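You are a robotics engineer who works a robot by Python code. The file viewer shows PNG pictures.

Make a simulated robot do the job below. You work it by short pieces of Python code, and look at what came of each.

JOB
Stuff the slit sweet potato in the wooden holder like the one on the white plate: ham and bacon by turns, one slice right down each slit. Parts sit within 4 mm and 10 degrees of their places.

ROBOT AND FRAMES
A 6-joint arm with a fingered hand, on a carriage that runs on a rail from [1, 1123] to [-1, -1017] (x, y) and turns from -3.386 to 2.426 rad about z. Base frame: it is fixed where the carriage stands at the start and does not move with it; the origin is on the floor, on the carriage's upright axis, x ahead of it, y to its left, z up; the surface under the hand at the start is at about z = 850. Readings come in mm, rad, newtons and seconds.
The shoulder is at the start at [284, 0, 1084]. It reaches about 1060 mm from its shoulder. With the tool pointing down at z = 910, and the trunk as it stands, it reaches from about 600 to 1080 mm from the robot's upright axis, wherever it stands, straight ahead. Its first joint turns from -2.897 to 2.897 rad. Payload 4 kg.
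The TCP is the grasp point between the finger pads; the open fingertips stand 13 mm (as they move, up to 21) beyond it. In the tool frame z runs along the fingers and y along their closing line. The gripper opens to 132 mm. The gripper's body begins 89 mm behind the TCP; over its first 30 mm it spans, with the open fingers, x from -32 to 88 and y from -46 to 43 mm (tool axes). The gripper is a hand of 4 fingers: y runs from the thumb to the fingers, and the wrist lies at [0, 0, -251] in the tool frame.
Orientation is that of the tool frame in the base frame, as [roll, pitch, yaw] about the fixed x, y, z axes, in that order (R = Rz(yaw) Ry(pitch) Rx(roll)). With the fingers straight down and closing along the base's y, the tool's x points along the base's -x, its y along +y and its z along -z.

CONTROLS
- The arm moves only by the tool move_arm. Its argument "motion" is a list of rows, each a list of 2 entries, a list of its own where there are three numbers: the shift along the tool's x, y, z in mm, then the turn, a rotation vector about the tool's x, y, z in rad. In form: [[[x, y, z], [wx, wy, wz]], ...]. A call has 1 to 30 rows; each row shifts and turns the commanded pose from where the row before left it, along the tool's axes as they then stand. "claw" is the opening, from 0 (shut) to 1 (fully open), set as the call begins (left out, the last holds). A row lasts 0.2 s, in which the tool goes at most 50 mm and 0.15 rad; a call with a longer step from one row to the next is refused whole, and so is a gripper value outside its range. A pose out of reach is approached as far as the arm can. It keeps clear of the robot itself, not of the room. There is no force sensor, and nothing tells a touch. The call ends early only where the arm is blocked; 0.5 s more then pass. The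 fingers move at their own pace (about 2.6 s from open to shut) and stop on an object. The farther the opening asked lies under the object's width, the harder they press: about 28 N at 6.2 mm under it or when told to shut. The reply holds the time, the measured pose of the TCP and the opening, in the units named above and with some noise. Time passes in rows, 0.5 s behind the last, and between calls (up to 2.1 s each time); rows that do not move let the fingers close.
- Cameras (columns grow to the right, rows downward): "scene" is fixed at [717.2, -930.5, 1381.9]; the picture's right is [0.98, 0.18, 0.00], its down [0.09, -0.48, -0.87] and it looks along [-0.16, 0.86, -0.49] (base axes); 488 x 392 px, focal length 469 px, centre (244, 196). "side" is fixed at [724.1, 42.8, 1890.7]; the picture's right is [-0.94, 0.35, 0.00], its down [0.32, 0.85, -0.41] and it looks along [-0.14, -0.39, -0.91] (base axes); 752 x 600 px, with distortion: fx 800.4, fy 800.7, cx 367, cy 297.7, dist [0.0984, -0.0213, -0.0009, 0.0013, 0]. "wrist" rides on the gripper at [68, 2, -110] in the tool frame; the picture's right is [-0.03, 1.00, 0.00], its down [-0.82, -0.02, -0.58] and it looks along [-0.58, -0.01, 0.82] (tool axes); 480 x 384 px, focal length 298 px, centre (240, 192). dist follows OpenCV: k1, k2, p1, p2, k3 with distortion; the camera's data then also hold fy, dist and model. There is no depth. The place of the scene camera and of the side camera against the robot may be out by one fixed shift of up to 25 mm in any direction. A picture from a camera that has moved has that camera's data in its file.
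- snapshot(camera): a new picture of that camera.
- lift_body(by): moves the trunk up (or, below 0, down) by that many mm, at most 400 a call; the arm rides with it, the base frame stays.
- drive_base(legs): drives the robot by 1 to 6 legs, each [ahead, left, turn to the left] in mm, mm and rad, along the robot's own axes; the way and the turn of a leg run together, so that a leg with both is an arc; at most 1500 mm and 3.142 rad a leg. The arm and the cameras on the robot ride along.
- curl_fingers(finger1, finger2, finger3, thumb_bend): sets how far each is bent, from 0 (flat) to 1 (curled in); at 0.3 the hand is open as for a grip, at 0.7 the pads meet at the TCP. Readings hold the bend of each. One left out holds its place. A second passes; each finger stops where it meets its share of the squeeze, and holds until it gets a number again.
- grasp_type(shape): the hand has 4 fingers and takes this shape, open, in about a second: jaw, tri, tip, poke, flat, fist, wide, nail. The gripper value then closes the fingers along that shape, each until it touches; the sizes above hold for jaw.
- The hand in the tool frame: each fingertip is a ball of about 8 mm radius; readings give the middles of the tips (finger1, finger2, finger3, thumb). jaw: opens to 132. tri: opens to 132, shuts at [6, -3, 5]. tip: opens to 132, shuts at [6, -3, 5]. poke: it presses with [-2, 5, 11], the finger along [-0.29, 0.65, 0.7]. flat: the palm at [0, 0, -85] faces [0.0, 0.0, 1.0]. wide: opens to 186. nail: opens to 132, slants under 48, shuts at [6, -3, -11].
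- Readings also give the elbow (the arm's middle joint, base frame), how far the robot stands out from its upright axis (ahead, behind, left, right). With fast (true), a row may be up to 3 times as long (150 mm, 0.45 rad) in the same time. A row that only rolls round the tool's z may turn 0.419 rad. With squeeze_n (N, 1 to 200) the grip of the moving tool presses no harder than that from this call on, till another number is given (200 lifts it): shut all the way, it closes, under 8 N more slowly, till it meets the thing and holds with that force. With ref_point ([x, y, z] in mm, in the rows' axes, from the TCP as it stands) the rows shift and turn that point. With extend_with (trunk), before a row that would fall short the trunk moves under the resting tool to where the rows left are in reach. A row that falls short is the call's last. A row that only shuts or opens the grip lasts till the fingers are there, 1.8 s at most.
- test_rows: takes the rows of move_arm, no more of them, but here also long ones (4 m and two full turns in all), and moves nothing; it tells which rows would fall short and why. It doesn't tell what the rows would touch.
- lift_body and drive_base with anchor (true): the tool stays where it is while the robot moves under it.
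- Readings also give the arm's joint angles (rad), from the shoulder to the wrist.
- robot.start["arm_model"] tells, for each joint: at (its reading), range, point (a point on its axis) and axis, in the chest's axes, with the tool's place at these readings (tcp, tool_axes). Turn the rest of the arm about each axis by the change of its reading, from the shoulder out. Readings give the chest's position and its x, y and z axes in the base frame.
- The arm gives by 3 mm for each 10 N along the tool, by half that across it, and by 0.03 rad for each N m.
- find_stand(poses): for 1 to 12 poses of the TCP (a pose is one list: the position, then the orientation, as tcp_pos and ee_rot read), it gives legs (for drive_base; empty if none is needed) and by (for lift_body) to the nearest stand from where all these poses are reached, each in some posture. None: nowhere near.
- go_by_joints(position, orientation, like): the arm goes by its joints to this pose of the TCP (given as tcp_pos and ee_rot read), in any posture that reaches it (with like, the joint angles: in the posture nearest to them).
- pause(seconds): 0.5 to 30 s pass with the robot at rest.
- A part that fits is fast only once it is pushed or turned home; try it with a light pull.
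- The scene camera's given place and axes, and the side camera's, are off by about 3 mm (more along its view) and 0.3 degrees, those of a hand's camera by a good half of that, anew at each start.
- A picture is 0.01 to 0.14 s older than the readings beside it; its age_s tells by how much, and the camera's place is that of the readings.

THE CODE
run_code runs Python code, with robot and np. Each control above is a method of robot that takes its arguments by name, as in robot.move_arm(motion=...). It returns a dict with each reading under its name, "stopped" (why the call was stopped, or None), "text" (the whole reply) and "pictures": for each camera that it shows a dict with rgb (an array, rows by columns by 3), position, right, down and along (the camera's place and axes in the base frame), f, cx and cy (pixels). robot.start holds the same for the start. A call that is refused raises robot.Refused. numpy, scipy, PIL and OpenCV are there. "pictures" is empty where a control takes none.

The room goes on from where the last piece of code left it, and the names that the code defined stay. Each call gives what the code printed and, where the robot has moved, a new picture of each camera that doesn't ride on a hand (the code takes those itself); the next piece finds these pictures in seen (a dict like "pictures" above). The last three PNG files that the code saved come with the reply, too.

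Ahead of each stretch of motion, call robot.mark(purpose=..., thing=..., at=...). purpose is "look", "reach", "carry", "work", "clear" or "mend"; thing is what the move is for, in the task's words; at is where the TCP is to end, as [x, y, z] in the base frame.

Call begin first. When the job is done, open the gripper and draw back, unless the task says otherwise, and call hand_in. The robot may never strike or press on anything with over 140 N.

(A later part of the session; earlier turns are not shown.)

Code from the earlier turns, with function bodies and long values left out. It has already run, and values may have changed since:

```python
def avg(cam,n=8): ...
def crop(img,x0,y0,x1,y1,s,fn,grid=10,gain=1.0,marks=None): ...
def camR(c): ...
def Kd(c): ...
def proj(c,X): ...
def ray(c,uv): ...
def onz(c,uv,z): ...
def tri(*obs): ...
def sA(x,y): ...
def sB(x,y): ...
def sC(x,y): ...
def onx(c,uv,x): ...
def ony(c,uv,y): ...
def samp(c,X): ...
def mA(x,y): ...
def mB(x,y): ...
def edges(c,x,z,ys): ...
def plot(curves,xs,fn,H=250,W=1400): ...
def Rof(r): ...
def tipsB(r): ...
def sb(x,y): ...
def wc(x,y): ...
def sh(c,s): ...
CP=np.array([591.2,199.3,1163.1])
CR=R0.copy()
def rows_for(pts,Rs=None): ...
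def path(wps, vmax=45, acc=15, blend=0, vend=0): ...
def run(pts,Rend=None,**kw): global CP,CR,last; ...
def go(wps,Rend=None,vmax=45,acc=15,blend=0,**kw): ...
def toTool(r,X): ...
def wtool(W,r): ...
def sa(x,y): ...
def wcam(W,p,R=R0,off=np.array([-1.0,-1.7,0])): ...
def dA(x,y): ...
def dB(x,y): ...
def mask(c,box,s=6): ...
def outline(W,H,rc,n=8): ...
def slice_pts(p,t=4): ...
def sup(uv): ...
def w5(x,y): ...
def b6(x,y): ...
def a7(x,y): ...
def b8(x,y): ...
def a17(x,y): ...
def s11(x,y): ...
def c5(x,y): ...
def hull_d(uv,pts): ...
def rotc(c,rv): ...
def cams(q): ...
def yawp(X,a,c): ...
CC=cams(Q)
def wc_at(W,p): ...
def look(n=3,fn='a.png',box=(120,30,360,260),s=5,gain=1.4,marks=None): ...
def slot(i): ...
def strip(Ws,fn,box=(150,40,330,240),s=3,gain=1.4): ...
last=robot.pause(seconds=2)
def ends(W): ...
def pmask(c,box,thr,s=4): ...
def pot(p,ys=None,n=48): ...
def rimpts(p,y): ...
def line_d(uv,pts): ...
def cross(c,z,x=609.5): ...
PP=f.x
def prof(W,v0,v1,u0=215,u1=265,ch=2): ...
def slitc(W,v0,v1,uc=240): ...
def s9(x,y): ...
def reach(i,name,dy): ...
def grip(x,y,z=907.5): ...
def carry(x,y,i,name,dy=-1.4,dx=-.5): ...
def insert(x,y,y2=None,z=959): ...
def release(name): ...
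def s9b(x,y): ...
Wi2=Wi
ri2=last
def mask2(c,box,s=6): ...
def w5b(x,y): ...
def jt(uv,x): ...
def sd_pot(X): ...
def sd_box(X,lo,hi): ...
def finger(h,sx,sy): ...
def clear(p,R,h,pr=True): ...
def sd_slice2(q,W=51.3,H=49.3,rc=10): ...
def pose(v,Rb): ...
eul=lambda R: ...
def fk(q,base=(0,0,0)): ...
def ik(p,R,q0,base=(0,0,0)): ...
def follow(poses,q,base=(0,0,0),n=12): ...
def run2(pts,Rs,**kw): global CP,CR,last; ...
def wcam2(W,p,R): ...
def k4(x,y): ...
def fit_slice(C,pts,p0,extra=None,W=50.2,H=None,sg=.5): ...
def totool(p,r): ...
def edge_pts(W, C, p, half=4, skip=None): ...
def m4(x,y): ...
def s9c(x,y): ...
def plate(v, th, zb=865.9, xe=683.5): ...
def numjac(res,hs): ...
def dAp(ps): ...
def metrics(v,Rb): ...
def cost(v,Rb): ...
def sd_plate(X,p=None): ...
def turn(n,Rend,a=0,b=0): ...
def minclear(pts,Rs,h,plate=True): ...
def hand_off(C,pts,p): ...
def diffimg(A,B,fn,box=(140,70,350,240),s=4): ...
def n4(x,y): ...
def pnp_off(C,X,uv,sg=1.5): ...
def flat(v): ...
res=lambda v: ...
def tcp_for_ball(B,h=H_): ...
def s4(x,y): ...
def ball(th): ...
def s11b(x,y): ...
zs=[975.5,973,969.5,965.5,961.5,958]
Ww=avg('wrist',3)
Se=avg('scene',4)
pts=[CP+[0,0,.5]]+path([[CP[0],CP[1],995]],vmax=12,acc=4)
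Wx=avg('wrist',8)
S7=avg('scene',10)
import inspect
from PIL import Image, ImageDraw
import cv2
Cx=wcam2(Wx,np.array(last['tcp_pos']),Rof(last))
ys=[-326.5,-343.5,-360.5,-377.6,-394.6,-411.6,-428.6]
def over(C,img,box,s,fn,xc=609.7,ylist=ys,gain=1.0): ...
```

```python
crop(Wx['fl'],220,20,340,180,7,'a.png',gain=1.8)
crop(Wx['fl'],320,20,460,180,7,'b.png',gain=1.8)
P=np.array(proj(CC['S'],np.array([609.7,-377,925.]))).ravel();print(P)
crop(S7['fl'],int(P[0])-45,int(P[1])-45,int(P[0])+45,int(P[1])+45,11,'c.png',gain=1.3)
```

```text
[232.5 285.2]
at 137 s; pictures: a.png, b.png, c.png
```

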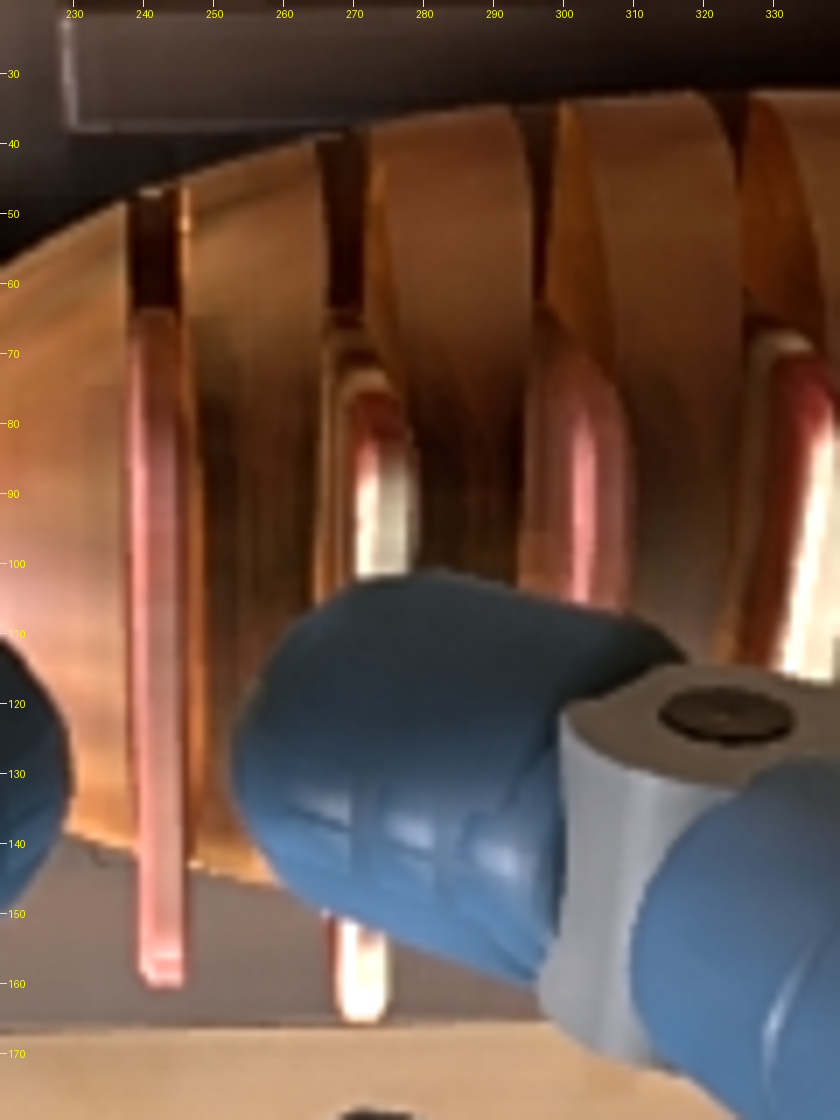

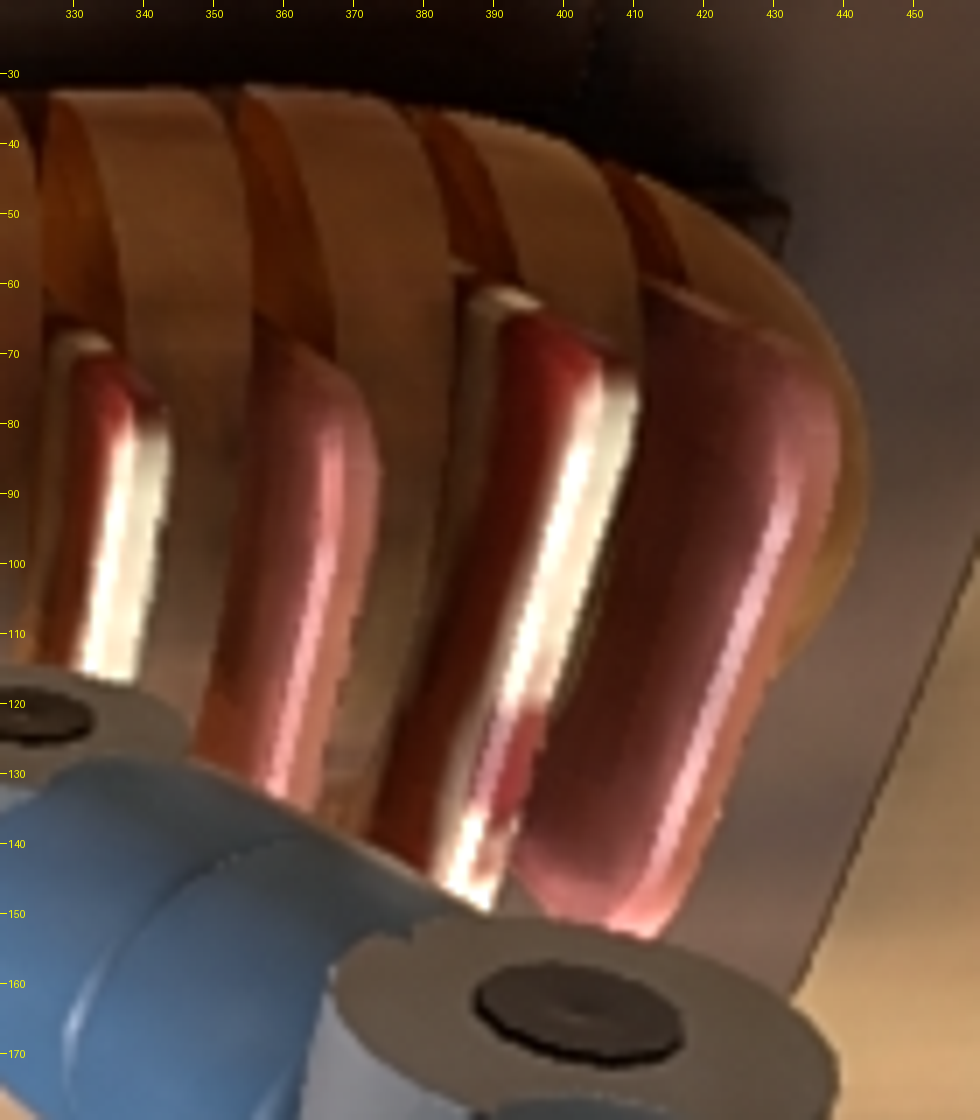

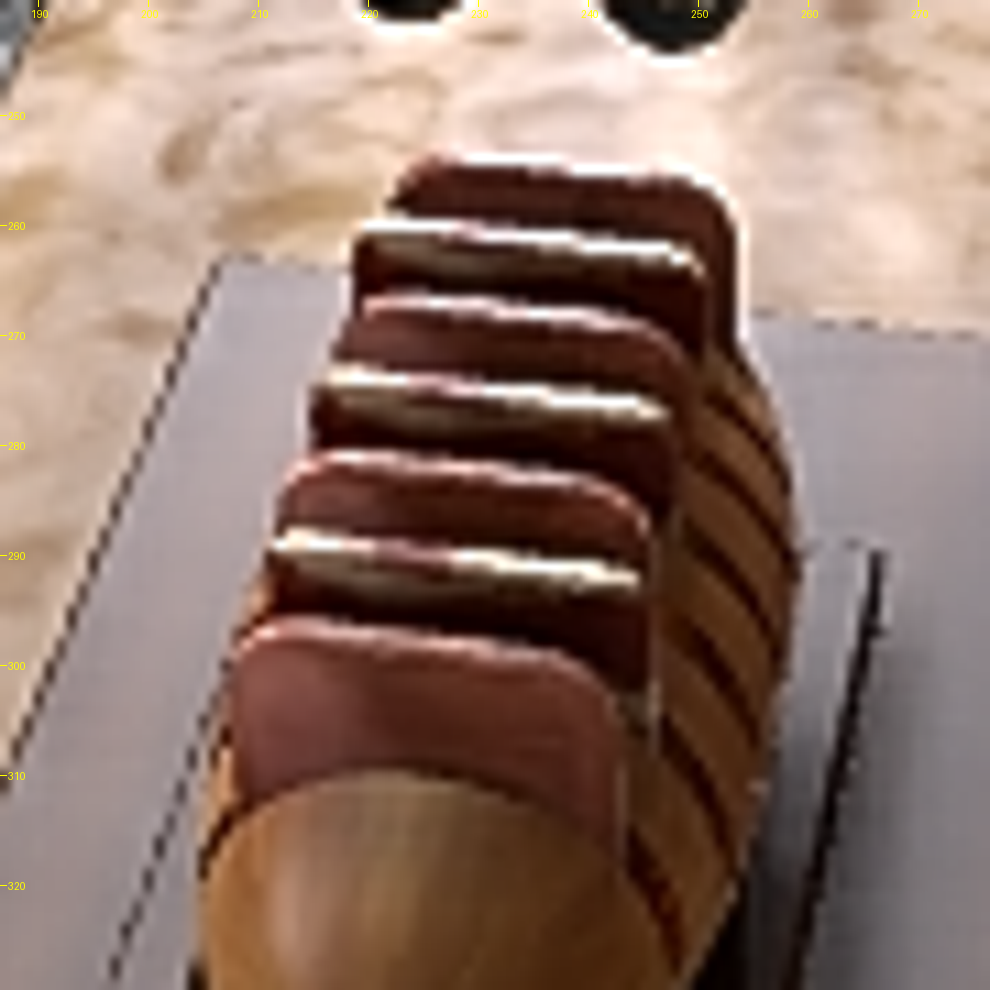

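```python
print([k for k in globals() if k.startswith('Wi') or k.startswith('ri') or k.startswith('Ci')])
print(Wi2['position'],Wi2['along'],Wi2['right'])
crop(Wi2['fl'],170,0,330,190,6,'a.png',gain=1.8)
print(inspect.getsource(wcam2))
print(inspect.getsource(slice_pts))
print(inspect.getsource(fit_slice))
print(PP)
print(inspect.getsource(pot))
```

```text
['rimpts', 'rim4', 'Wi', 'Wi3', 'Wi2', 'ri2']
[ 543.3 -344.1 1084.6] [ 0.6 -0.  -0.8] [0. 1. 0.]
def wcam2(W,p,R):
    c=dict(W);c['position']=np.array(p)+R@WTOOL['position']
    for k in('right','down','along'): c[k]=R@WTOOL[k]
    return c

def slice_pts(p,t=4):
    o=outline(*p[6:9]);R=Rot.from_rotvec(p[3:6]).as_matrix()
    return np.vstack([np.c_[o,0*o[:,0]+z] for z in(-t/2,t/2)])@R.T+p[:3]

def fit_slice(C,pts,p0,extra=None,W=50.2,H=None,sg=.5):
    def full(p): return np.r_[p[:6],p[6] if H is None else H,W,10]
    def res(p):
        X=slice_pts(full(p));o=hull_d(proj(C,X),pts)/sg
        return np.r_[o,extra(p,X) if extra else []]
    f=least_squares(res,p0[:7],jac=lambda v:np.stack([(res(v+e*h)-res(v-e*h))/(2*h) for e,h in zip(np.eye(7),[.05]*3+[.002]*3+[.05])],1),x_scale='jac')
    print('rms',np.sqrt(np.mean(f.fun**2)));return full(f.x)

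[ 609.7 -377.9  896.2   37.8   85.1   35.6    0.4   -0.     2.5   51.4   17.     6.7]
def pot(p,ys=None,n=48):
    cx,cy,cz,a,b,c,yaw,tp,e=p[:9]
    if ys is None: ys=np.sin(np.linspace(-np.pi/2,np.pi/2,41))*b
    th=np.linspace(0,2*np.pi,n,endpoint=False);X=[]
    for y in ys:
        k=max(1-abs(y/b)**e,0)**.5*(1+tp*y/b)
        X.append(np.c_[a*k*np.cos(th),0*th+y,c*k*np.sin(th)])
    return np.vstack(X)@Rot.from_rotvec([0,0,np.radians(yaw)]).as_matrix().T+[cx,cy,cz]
at 137 s; pictures: a.png
```

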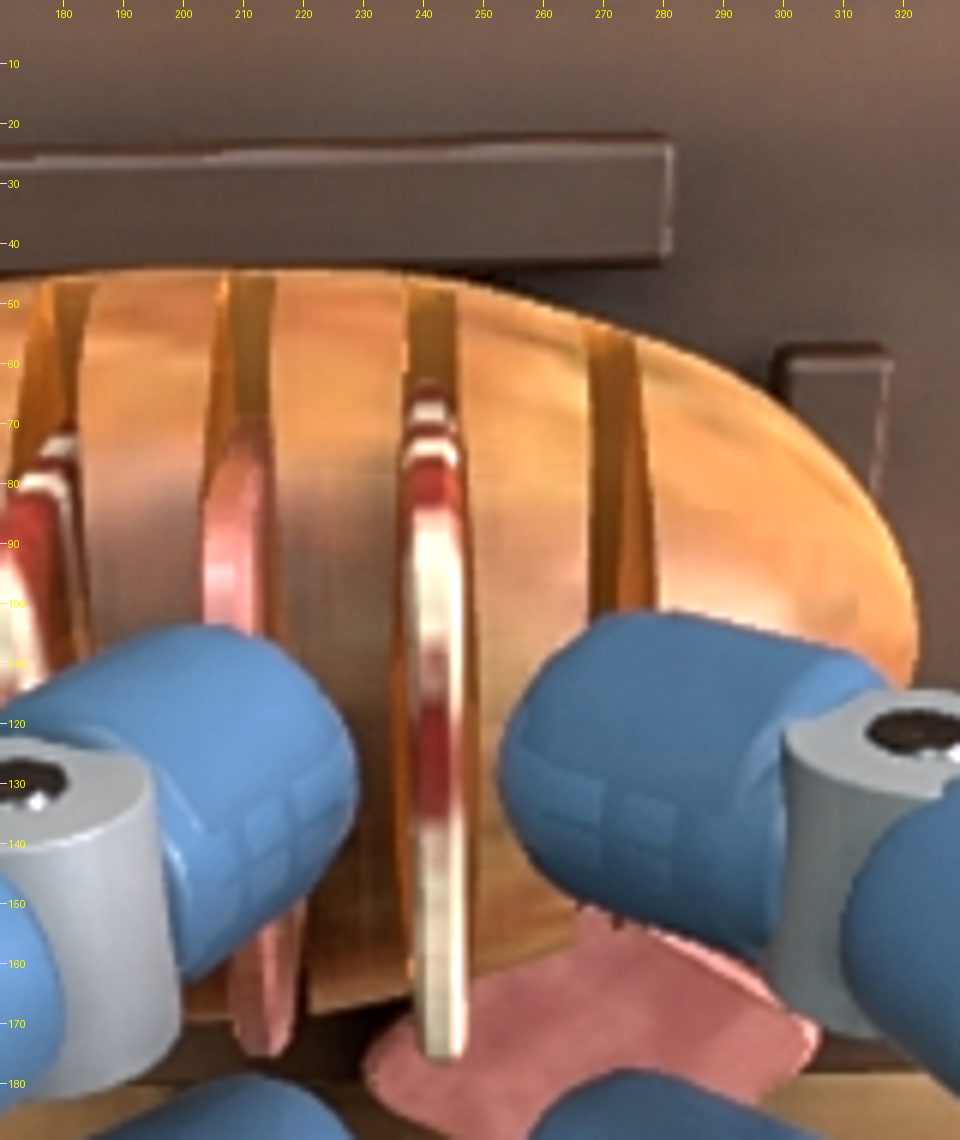

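```python
Ci2=wcam2(Wi2,np.array(ri2['tcp_pos']),Rof(ri2))
print(ri2['tcp_pos'],Ci2['position'])
def gz(C,uv,z): return np.round(np.array(onz(C,uv,z)).ravel(),1)
print('-x side: slit2 end',gz(Ci2,(241.5,46.3),894.5),'bacon bottom',gz(Ci2,(241,63.5),897),'top far',gz(Ci2,(243,175.5),944),'top near',gz(Ci2,(242,84),944.5))
print('+x side: slit2 end',gz(Cx,(268.5,39.3),894.5),'bacon bottom',gz(Cx,(269,65.5),897),'top far',gz(Cx,(271,165.5),944),'top near',gz(Cx,(274,83),944.5))
print('-x slit1 end',gz(Ci2,(271,54),894.5),'+x slit1 end',gz(Cx,(241,47.5),894.5),'ham bottom',gz(Cx,(241,64),902),'top far',gz(Cx,(242.5,160),942))
print('-x slit3 end',gz(Ci2,(211,45),894.5),'+x slit3 end',gz(Cx,(295,34.7),894.5))
print('rails',gz(Ci2,(260,43),876),gz(Cx,(245,38),876), gz(Ci2,(260,24),876))
crop(Wx['fl'],230,25,310,95,12,'a.png',gain=3.0)
crop(Wi2['fl'],200,35,280,105,12,'b.png',gain=1.8)
```

```text
[609.9, -344.2, 974.0] [ 542.5 -343.3 1084.1]
-x side: slit2 end [ 572.7 -343.1  894.5] bacon bottom [ 581.5 -343.5  897. ] top far [ 629.9 -343.6  944. ] top near [ 580.4 -343.2  944.5]
+x side: slit2 end [ 645.4 -344.6  894.5] bacon bottom [ 630.3 -345.2  897. ] top far [ 582.2 -344.   944. ] top near [ 632.1 -343.8  944.5]
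-x slit1 end [ 577.2 -325.8  894.5] +x slit1 end [ 641.1 -327.1  894.5] ham bottom [ 632.8 -326.9  902. ] top far [ 585.4 -326.4  942. ]
-x slit3 end [ 571.6 -360.7  894.5] +x slit3 end [ 647.6 -361.1  894.5]
rails [ 574.  -331.3  876. ] [ 643.9 -330.   876. ] [ 563.5 -331.5  876. ]
at 137 s; pictures: a.png, b.png
```

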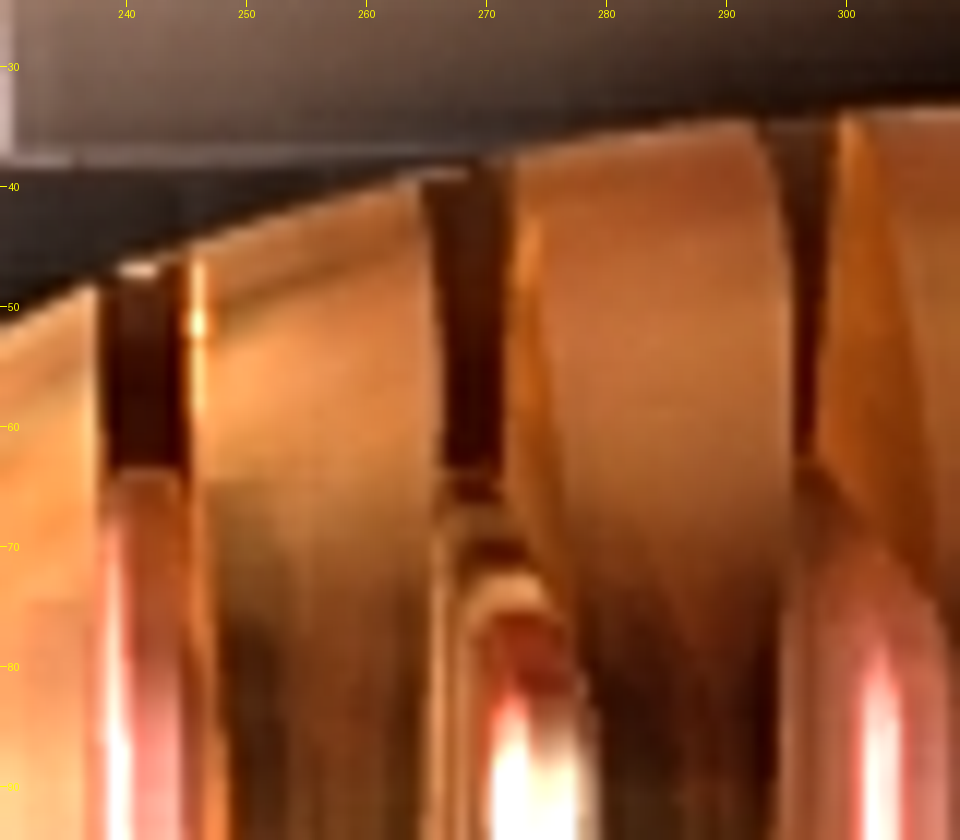

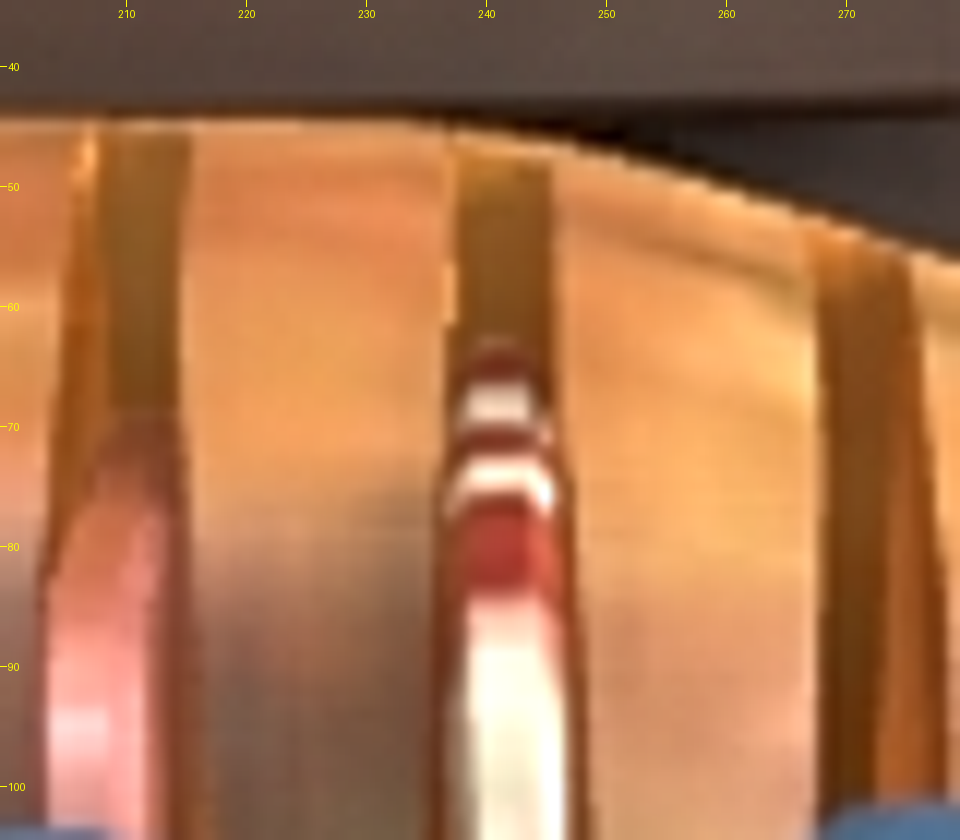

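```python
tgt=[609.8,-290,1110]
robot.mark(purpose="clear",thing="stuffed sweet potato",at=tgt)
r=go([tgt],vmax=25,acc=8,claw=1.0)
print(last['tcp_pos'],last['ee_rot'],last.get('stopped'))
print(last['text'][:400])
```

```text
t 138.8 stopped None cmd [ 609.8 -290.  1110. ] tcp [610.3, -288.1, 1109.0] [3.139, 0.004, -0.002] w 124.2 tips [[18.1, 72.9, 5.0], [-18.8, 72.5, 5.1], [-18.2, -73.5, 4.8], [17.9, -73.2, 5.4]]
[610.3, -288.1, 1109.0] [3.139, 0.004, -0.002] None
time: 138.8
tcp_pos: [610.3, -288.1, 1109.0]
ee_rot: [3.139, 0.004, -0.002]
gripper_width: 124.2
shape: jaw
bend: [0.31, 0.31, 0.31, 0.33]
fingertips: [[18.1, 72.9, 5.0], [-18.8, 72.5, 5.1], [-18.2, -73.5, 4.8], [17.9, -73.2, 5.4]]
joint angles: [0.719, 0.106, 0.0, 1.951, -0.005, 1.086, 0.855]
elbow: [349.0, -55.3, 1502.4]
joints allow a turn about the tool's z of: [2.094, -3.84]
trunk travel left
at 139 s; pictures: scene, side
```

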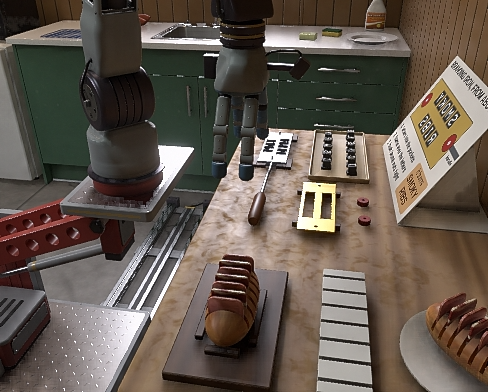

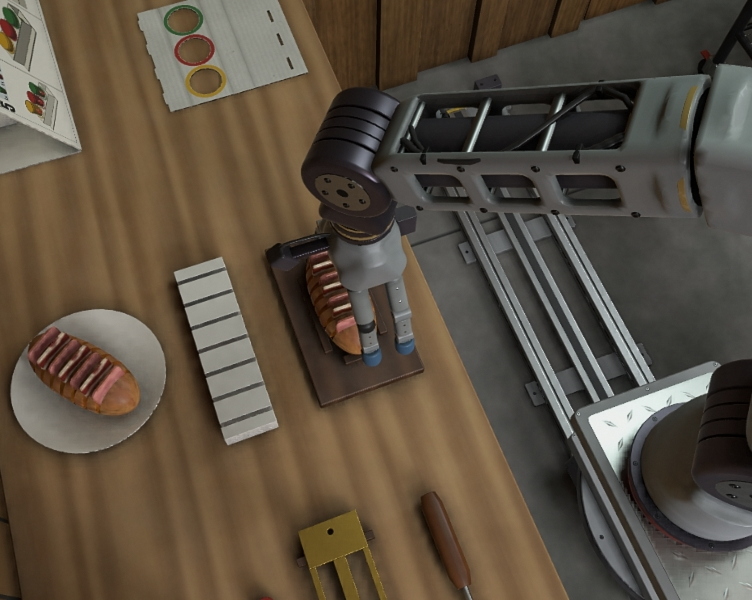

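```python
Wf=avg('wrist',8); Sf=avg('scene',10); Df=avg('side',6)
Cf=wcam2(Wf,np.array(last['tcp_pos']),Rof(last))
P=np.array(proj(Cf,np.array([609.7,-377,925.]))).ravel();print(P)
x0,y0=int(P[0])-85,max(0,int(P[1])-55)
crop(Wf['fl'],x0,y0,x0+170,y0+110,7,'a.png',gain=1.6)
# scene with ideal outlines
s=12;box=(195,245,270,335)
im=cv2.resize(np.clip(Sf['fl']*1.3,0,255).astype(np.uint8)[box[1]:box[3],box[0]:box[2]],None,fx=s,fy=s,interpolation=cv2.INTER_CUBIC)
for y in ys:
    for X in ([609.7-25.1,y,936],[609.7+25.1,y,936],[609.7,y+2,945],[609.7-12,y+2,945],[609.7+12,y+2,945]):
        u=np.array(proj(CC['S'],np.array(X,float))).ravel()
        cv2.circle(im,(int((u[0]+.5-box[0])*s),int((u[1]+.5-box[1])*s)),3,(0,255,0),-1)
Image.fromarray(im).save('b.png')
crop(Df['fl'],0,230,440,470,3,'c.png',grid=0,gain=1.4)
```

```text
[335.   67.9]
at 139 s; pictures: a.png, b.png, c.png
```

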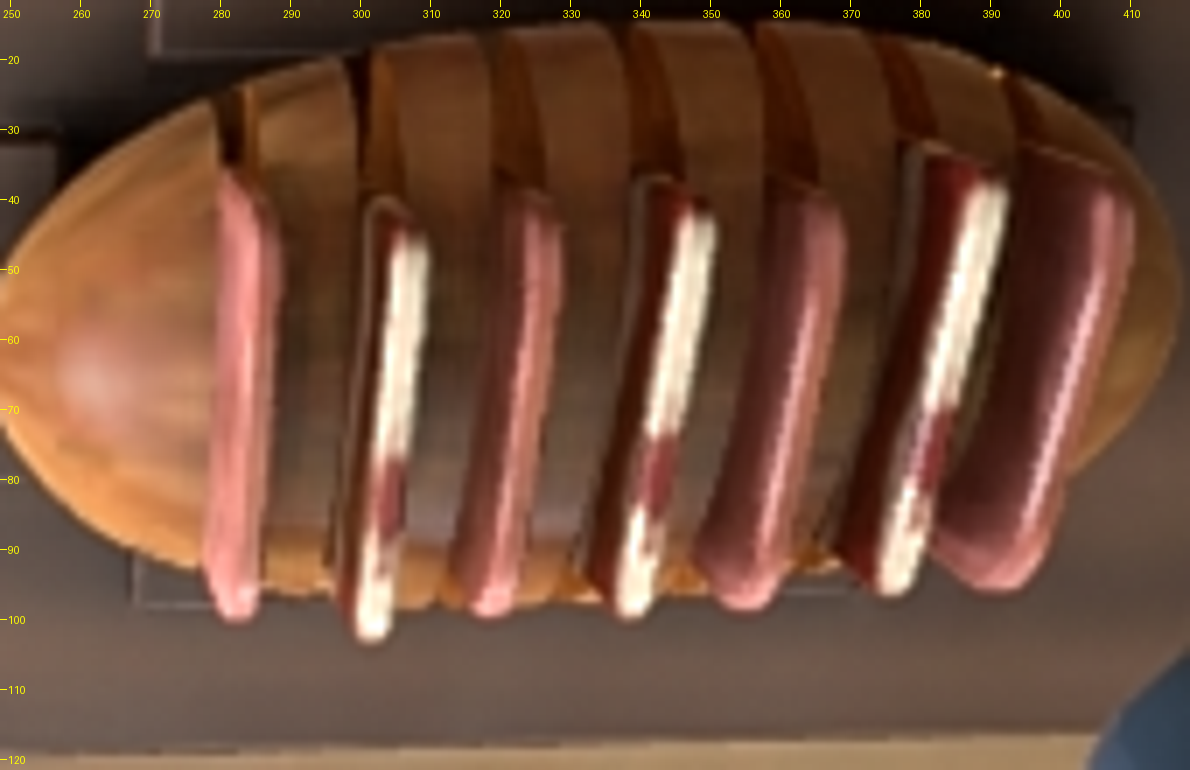

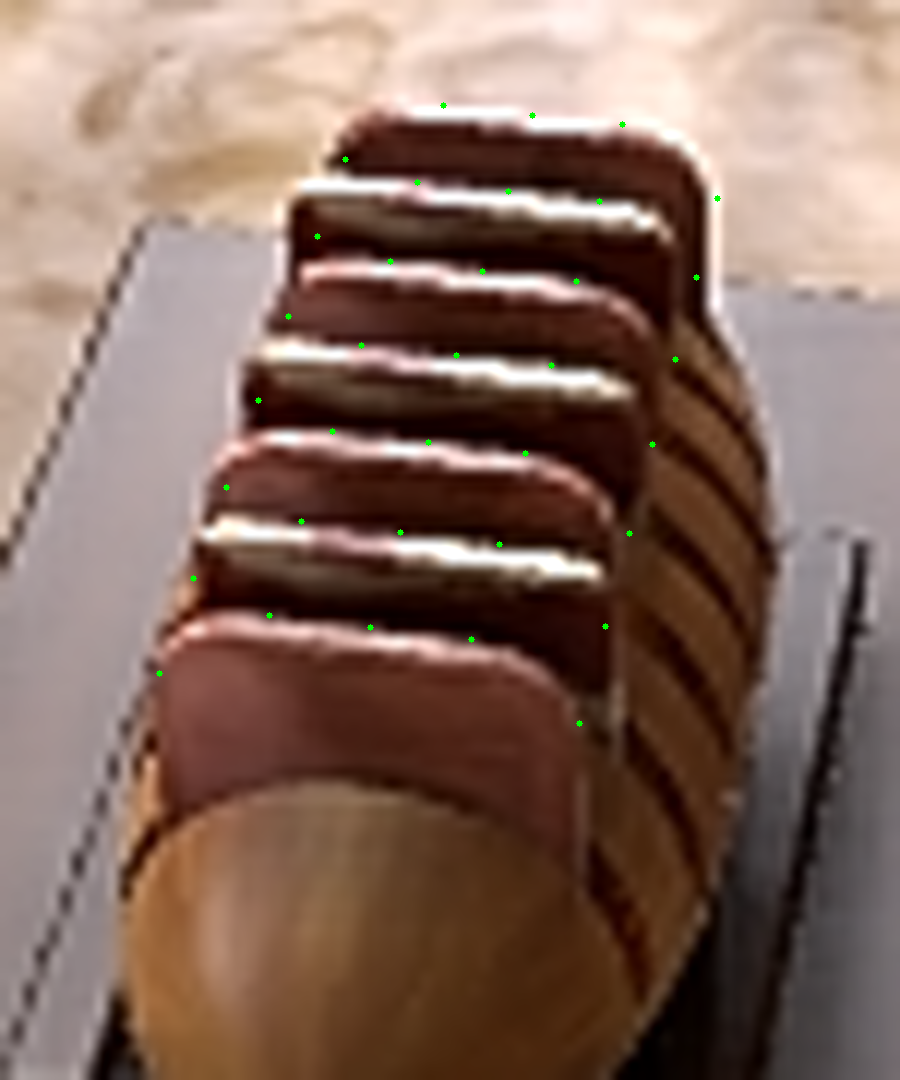

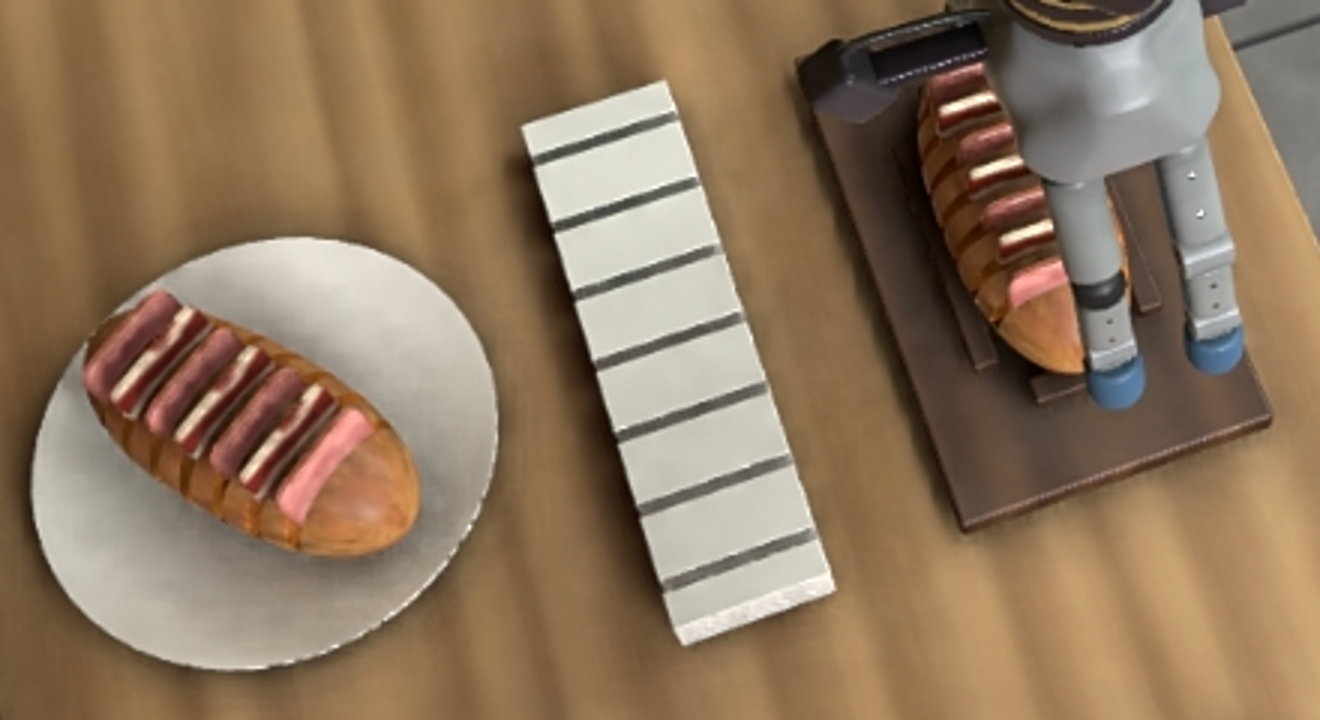

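```python
from scipy.optimize import brentq
def tang(C,uv,zc,r,side):
    # centre x of a corner circle (radius r, centre height zc) tangent to the ray, in the x-z plane
    o=np.array(C['position']);p=np.array(onz(C,uv,zc)).ravel();d=p-o
    c=abs(d[2])/np.hypot(d[0],d[2])
    return p[0]-side*r/c+side*r   # -> x of the slice's side edge
res={}
top={1:(282.5,100.4,10),2:(301.5,103.4,3),3:(318.5,99.8,10),4:(338.7,100.1,3),5:(355,98.7,10),6:(376,96.7,3),7:(392,96,10)}
for k,(u,v,r) in top.items():
    xl=tang(Cf,(u,v),945-r,r,-1); res[k]=xl+25.1
bot={1:(281.5,35.3,10),2:(301.5,39.3,3)}
print({k:round(v,1) for k,v in res.items()})
for k,(u,v,r) in bot.items(): print(k,'from +x bottom',round(tang(Cf,(u,v),894.5+r,r,1)-25.1,1))
# potato middle from both silhouettes in the same picture
for (ua,va),(ub,vb) in [((341,14.5),(328,97.8)),((322,15.6),(309,98.4)),((300,19.3),(292,96.6))]:
    a=np.array(onz(Cf,(ua,va),896.2)).ravel();b=np.array(onz(Cf,(ub,vb),896.2)).ravel();o=Cf['position']
    def f(p,s,A=37.8,Cc=35.6):
        t=(p[0]-o[0])/(p[2]-o[2]); return np.hypot(A,Cc*t)
    k=(a[0]-b[0])/(f(a,1)+f(b,-1))
    print('y',a[1].round(1),b[1].round(1),'middle',round(a[0]-k*f(a,1),1),'scale',round(k,3))
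```

```text
{1: np.float64(609.3), 2: np.float64(607.9), 3: np.float64(609.0), 4: np.float64(610.2), 5: np.float64(609.1), 6: np.float64(612.4), 7: np.float64(610.8)}
1 from +x bottom 610.3
2 from +x bottom 605.4
y -383.7 -383.0 middle 612.1 scale 1.006
y -366.1 -362.4 middle 611.9 scale 1.002
y -345.7 -343.7 middle 611.7 scale 0.939
at 139 s; pictures: none, as the robot has not moved
```

```python
from scipy.ndimage import map_coordinates
def prof(img,u0,u1,v0,v1,w=1):
    vs=np.arange(v0,v1+1);us=np.linspace(u0,u1,len(vs))
    return vs,np.array([[np.mean([map_coordinates(img[...,c],[[v],[u+d]],order=1)[0] for d in np.arange(-w,w+.1,1)]) for c in range(3)] for u,v in zip(us,vs)])
def pr(name,*a,**k):
    vs,p=prof(*a,**k);print(name,' | '.join(f"{v}:{int(q[0])},{int(q[1])},{int(q[2])}" for v,q in zip(vs,p)))
pr('Wi2 end',Wi2['fl'],241.3,241.3,42,51)
pr('Wi2 bottom',Wi2['fl'],241,241,59,70)
pr('Wi2 fartop',Wi2['fl'],243,243,171,180)
pr('Wi2 far potato',Wi2['fl'],235,235,162,171)
pr('Wi2 far potato r',Wi2['fl'],251,251,158,167)
pr('Wx end',Wx['fl'],268,268,35,43)
pr('Wx bottom',Wx['fl'],268.5,268.5,60,72)
pr('Wx fartop',Wx['fl'],271,271,161,170)
pr('Wf top',Wf['fl'],301.7,301.4,99,108)
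pr('Wf far potato',Wf['fl'],309,309,94,103)
pr('Wf near potato',Wf['fl'],304,304,14,23)
pr('Wf near potato l',Wf['fl'],295,295,16,25)
pr('Wf far potato l',Wf['fl'],294,294,92,101)
crop(Wf['fl'],275,10,335,110,11,'a.png',gain=2.2)
```

```text
Wi2 end 42:47,39,34 | 43:34,25,19 | 44:28,15,7 | 45:40,21,5 | 46:97,67,40 | 47:128,90,55 | 48:107,68,30 | 49:98,61,25 | 50:89,56,21 | 51:82,51,19
Wi2 bottom 59:71,43,17 | 60:69,42,16 | 61:68,41,16 | 62:69,42,18 | 63:80,50,30 | 64:69,36,20 | 65:62,27,14 | 66:69,37,26 | 67:106,82,68 | 68:129,110,94 | 69:138,116,101 | 70:95,64,50
Wi2 fartop 171:109,101,85 | 172:109,100,85 | 173:104,95,80 | 174:100,91,77 | 175:98,85,73 | 176:80,60,50 | 177:81,52,45 | 178:93,57,53 | 179:96,58,54 | 180:98,59,55
Wi2 far potato 162:64,38,20 | 163:70,44,26 | 164:73,47,30 | 165:74,52,38 | 166:39,23,14 | 167:10,1,0 | 168:9,0,0 | 169:15,3,1 | 170:30,13,10 | 171:48,26,22
Wi2 far potato r 158:83,54,31 | 159:84,56,33 | 160:81,52,31 | 161:80,50,33 | 162:88,55,44 | 163:95,60,53 | 164:97,60,55 | 165:97,59,55 | 166:96,58,54 | 167:94,55,51
Wx end 35:20,15,13 | 36:22,17,15 | 37:25,19,16 | 38:22,12,7 | 39:34,20,13 | 40:25,11,4 | 41:23,9,2 | 42:23,9,3 | 43:22,9,3
Wx bottom 60:18,3,0 | 61:18,2,0 | 62:18,1,0 | 63:22,4,0 | 64:31,12,3 | 65:28,7,0 | 66:28,8,0 | 67:39,19,7 | 68:43,23,9 | 69:42,22,8 | 70:35,15,3 | 71:34,14,2 | 72:38,17,3
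Wx fartop 161:175,165,147 | 162:189,177,160 | 163:198,184,167 | 164:183,164,147 | 165:146,124,107 | 166:89,66,49 | 167:115,93,73 | 168:115,92,72 | 169:112,90,70 | 170:113,91,71
Wf top 99:170,156,139 | 100:176,162,145 | 101:185,168,152 | 102:161,141,126 | 103:108,88,76 | 104:71,53,44 | 105:68,53,45 | 106:70,56,48 | 107:71,56,49 | 108:70,56,48
Wf far potato 94:110,72,42 | 95:114,73,43 | 96:118,78,47 | 97:120,83,56 | 98:98,69,50 | 99:67,48,37 | 100:62,48,41 | 101:63,52,45 | 102:65,53,46 | 103:66,53,46
Wf near potato 14:24,17,13 | 15:22,15,12 | 16:20,12,8 | 17:25,14,8 | 18:45,29,20 | 19:48,26,13 | 20:53,27,10 | 21:60,31,12 | 22:62,32,12 | 23:64,33,12
Wf near potato l 16:24,17,13 | 17:22,16,12 | 18:21,14,11 | 19:32,23,17 | 20:46,31,22 | 21:59,39,26 | 22:56,33,18 | 23:52,28,13 | 24:55,30,14 | 25:63,36,19
Wf far potato l 92:102,66,39 | 93:119,81,51 | 94:124,85,54 | 95:131,93,65 | 96:98,68,46 | 97:65,45,32 | 98:65,51,45 | 99:63,52,47 | 100:64,54,48 | 101:65,54,48
at 139 s; pictures: a.png
```

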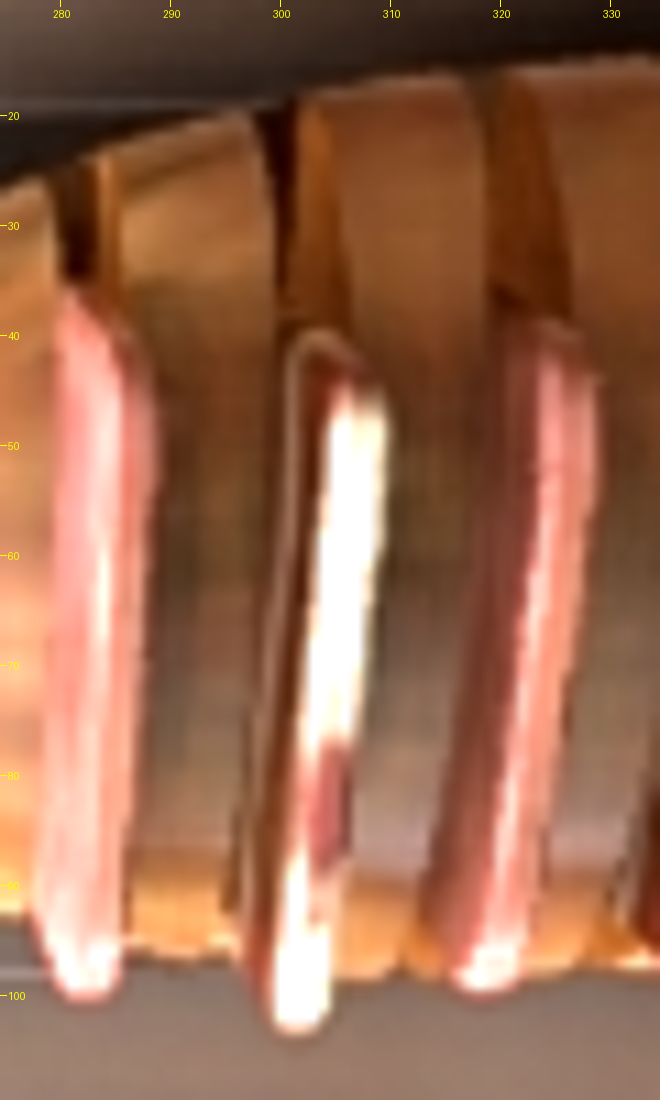

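```python
from scipy.optimize import least_squares
obs=[(Ci2,'pot',-1,(241.3,45.7)),(Ci2,'bot',-1,(241,62.9)),(Ci2,'top',1,(243,175.5)),(Ci2,'pot',1,(243,163.8)),
     (Cx,'pot',1,(268,38.5)),(Cx,'bot',1,(268.5,63.4)),(Cx,'top',-1,(271,164.9)),
     (Cf,'pot',1,(300,18.4)),(Cf,'pot',-1,(300,97.0)),(Cf,'top',-1,(301.5,102.7))]
cams=[Ci2,Cx,Cf]
def resid(p):
    off,A,Cc,W,r,zt=p[:6];out=[]
    for C,kind,s,uv in obs:
        i=[j for j in range(3) if cams[j] is C][0];dx,dz,da=p[6+3*i:9+3*i]
        o=np.array(C['position']);q=np.array(onz(C,uv,900.)).ravel();t=np.tan(np.arctan((q[0]-o[0])/(q[2]-o[2]))+da)
        X=lambda z:o[0]+dx+t*(z-o[2]-dz)
        if kind=='pot': e=X(896.2)-(609.4+s*np.hypot(A,Cc*t))
        else:
            zc=zt-r if kind=='top' else zt-50.5+r
            e=X(zc)-(609.4+off+s*(W/2-r)+s*r*np.hypot(1,t))
        out.append(e/0.35)
    out+=[(A-36)/1.5,(Cc-33.7)/1.5,(W-50.2)/.4,(r-3)/1.5,(zt-945)/.7]
    for i in range(3): out+=[p[6+3*i]/1.2,p[7+3*i]/1.2,p[8+3*i]/.006]
    return np.array(out)
f=least_squares(resid,np.r_[-3,36,33.7,50.2,3,945,np.zeros(9)])
cov=np.linalg.inv(f.jac.T@f.jac)
with np.printoptions(precision=3,suppress=True): print(f.x,np.sqrt(np.diag(cov))[:6],f.fun[:10]*.35)
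```

```text
[ -2.922  36.265  33.583  50.139   3.549 945.045   0.233   0.27   -0.001  -0.071   0.242   0.     -0.472  -0.055   0.005] [0.251 0.23  1.334 0.365 0.863 0.546] [-0.117  0.154 -0.07   0.012 -0.058  0.023  0.041  0.065  0.124 -0.149]
at 139 s; pictures: none, as the robot has not moved
```

Request:
hand_in()

```text
Handed in.
```

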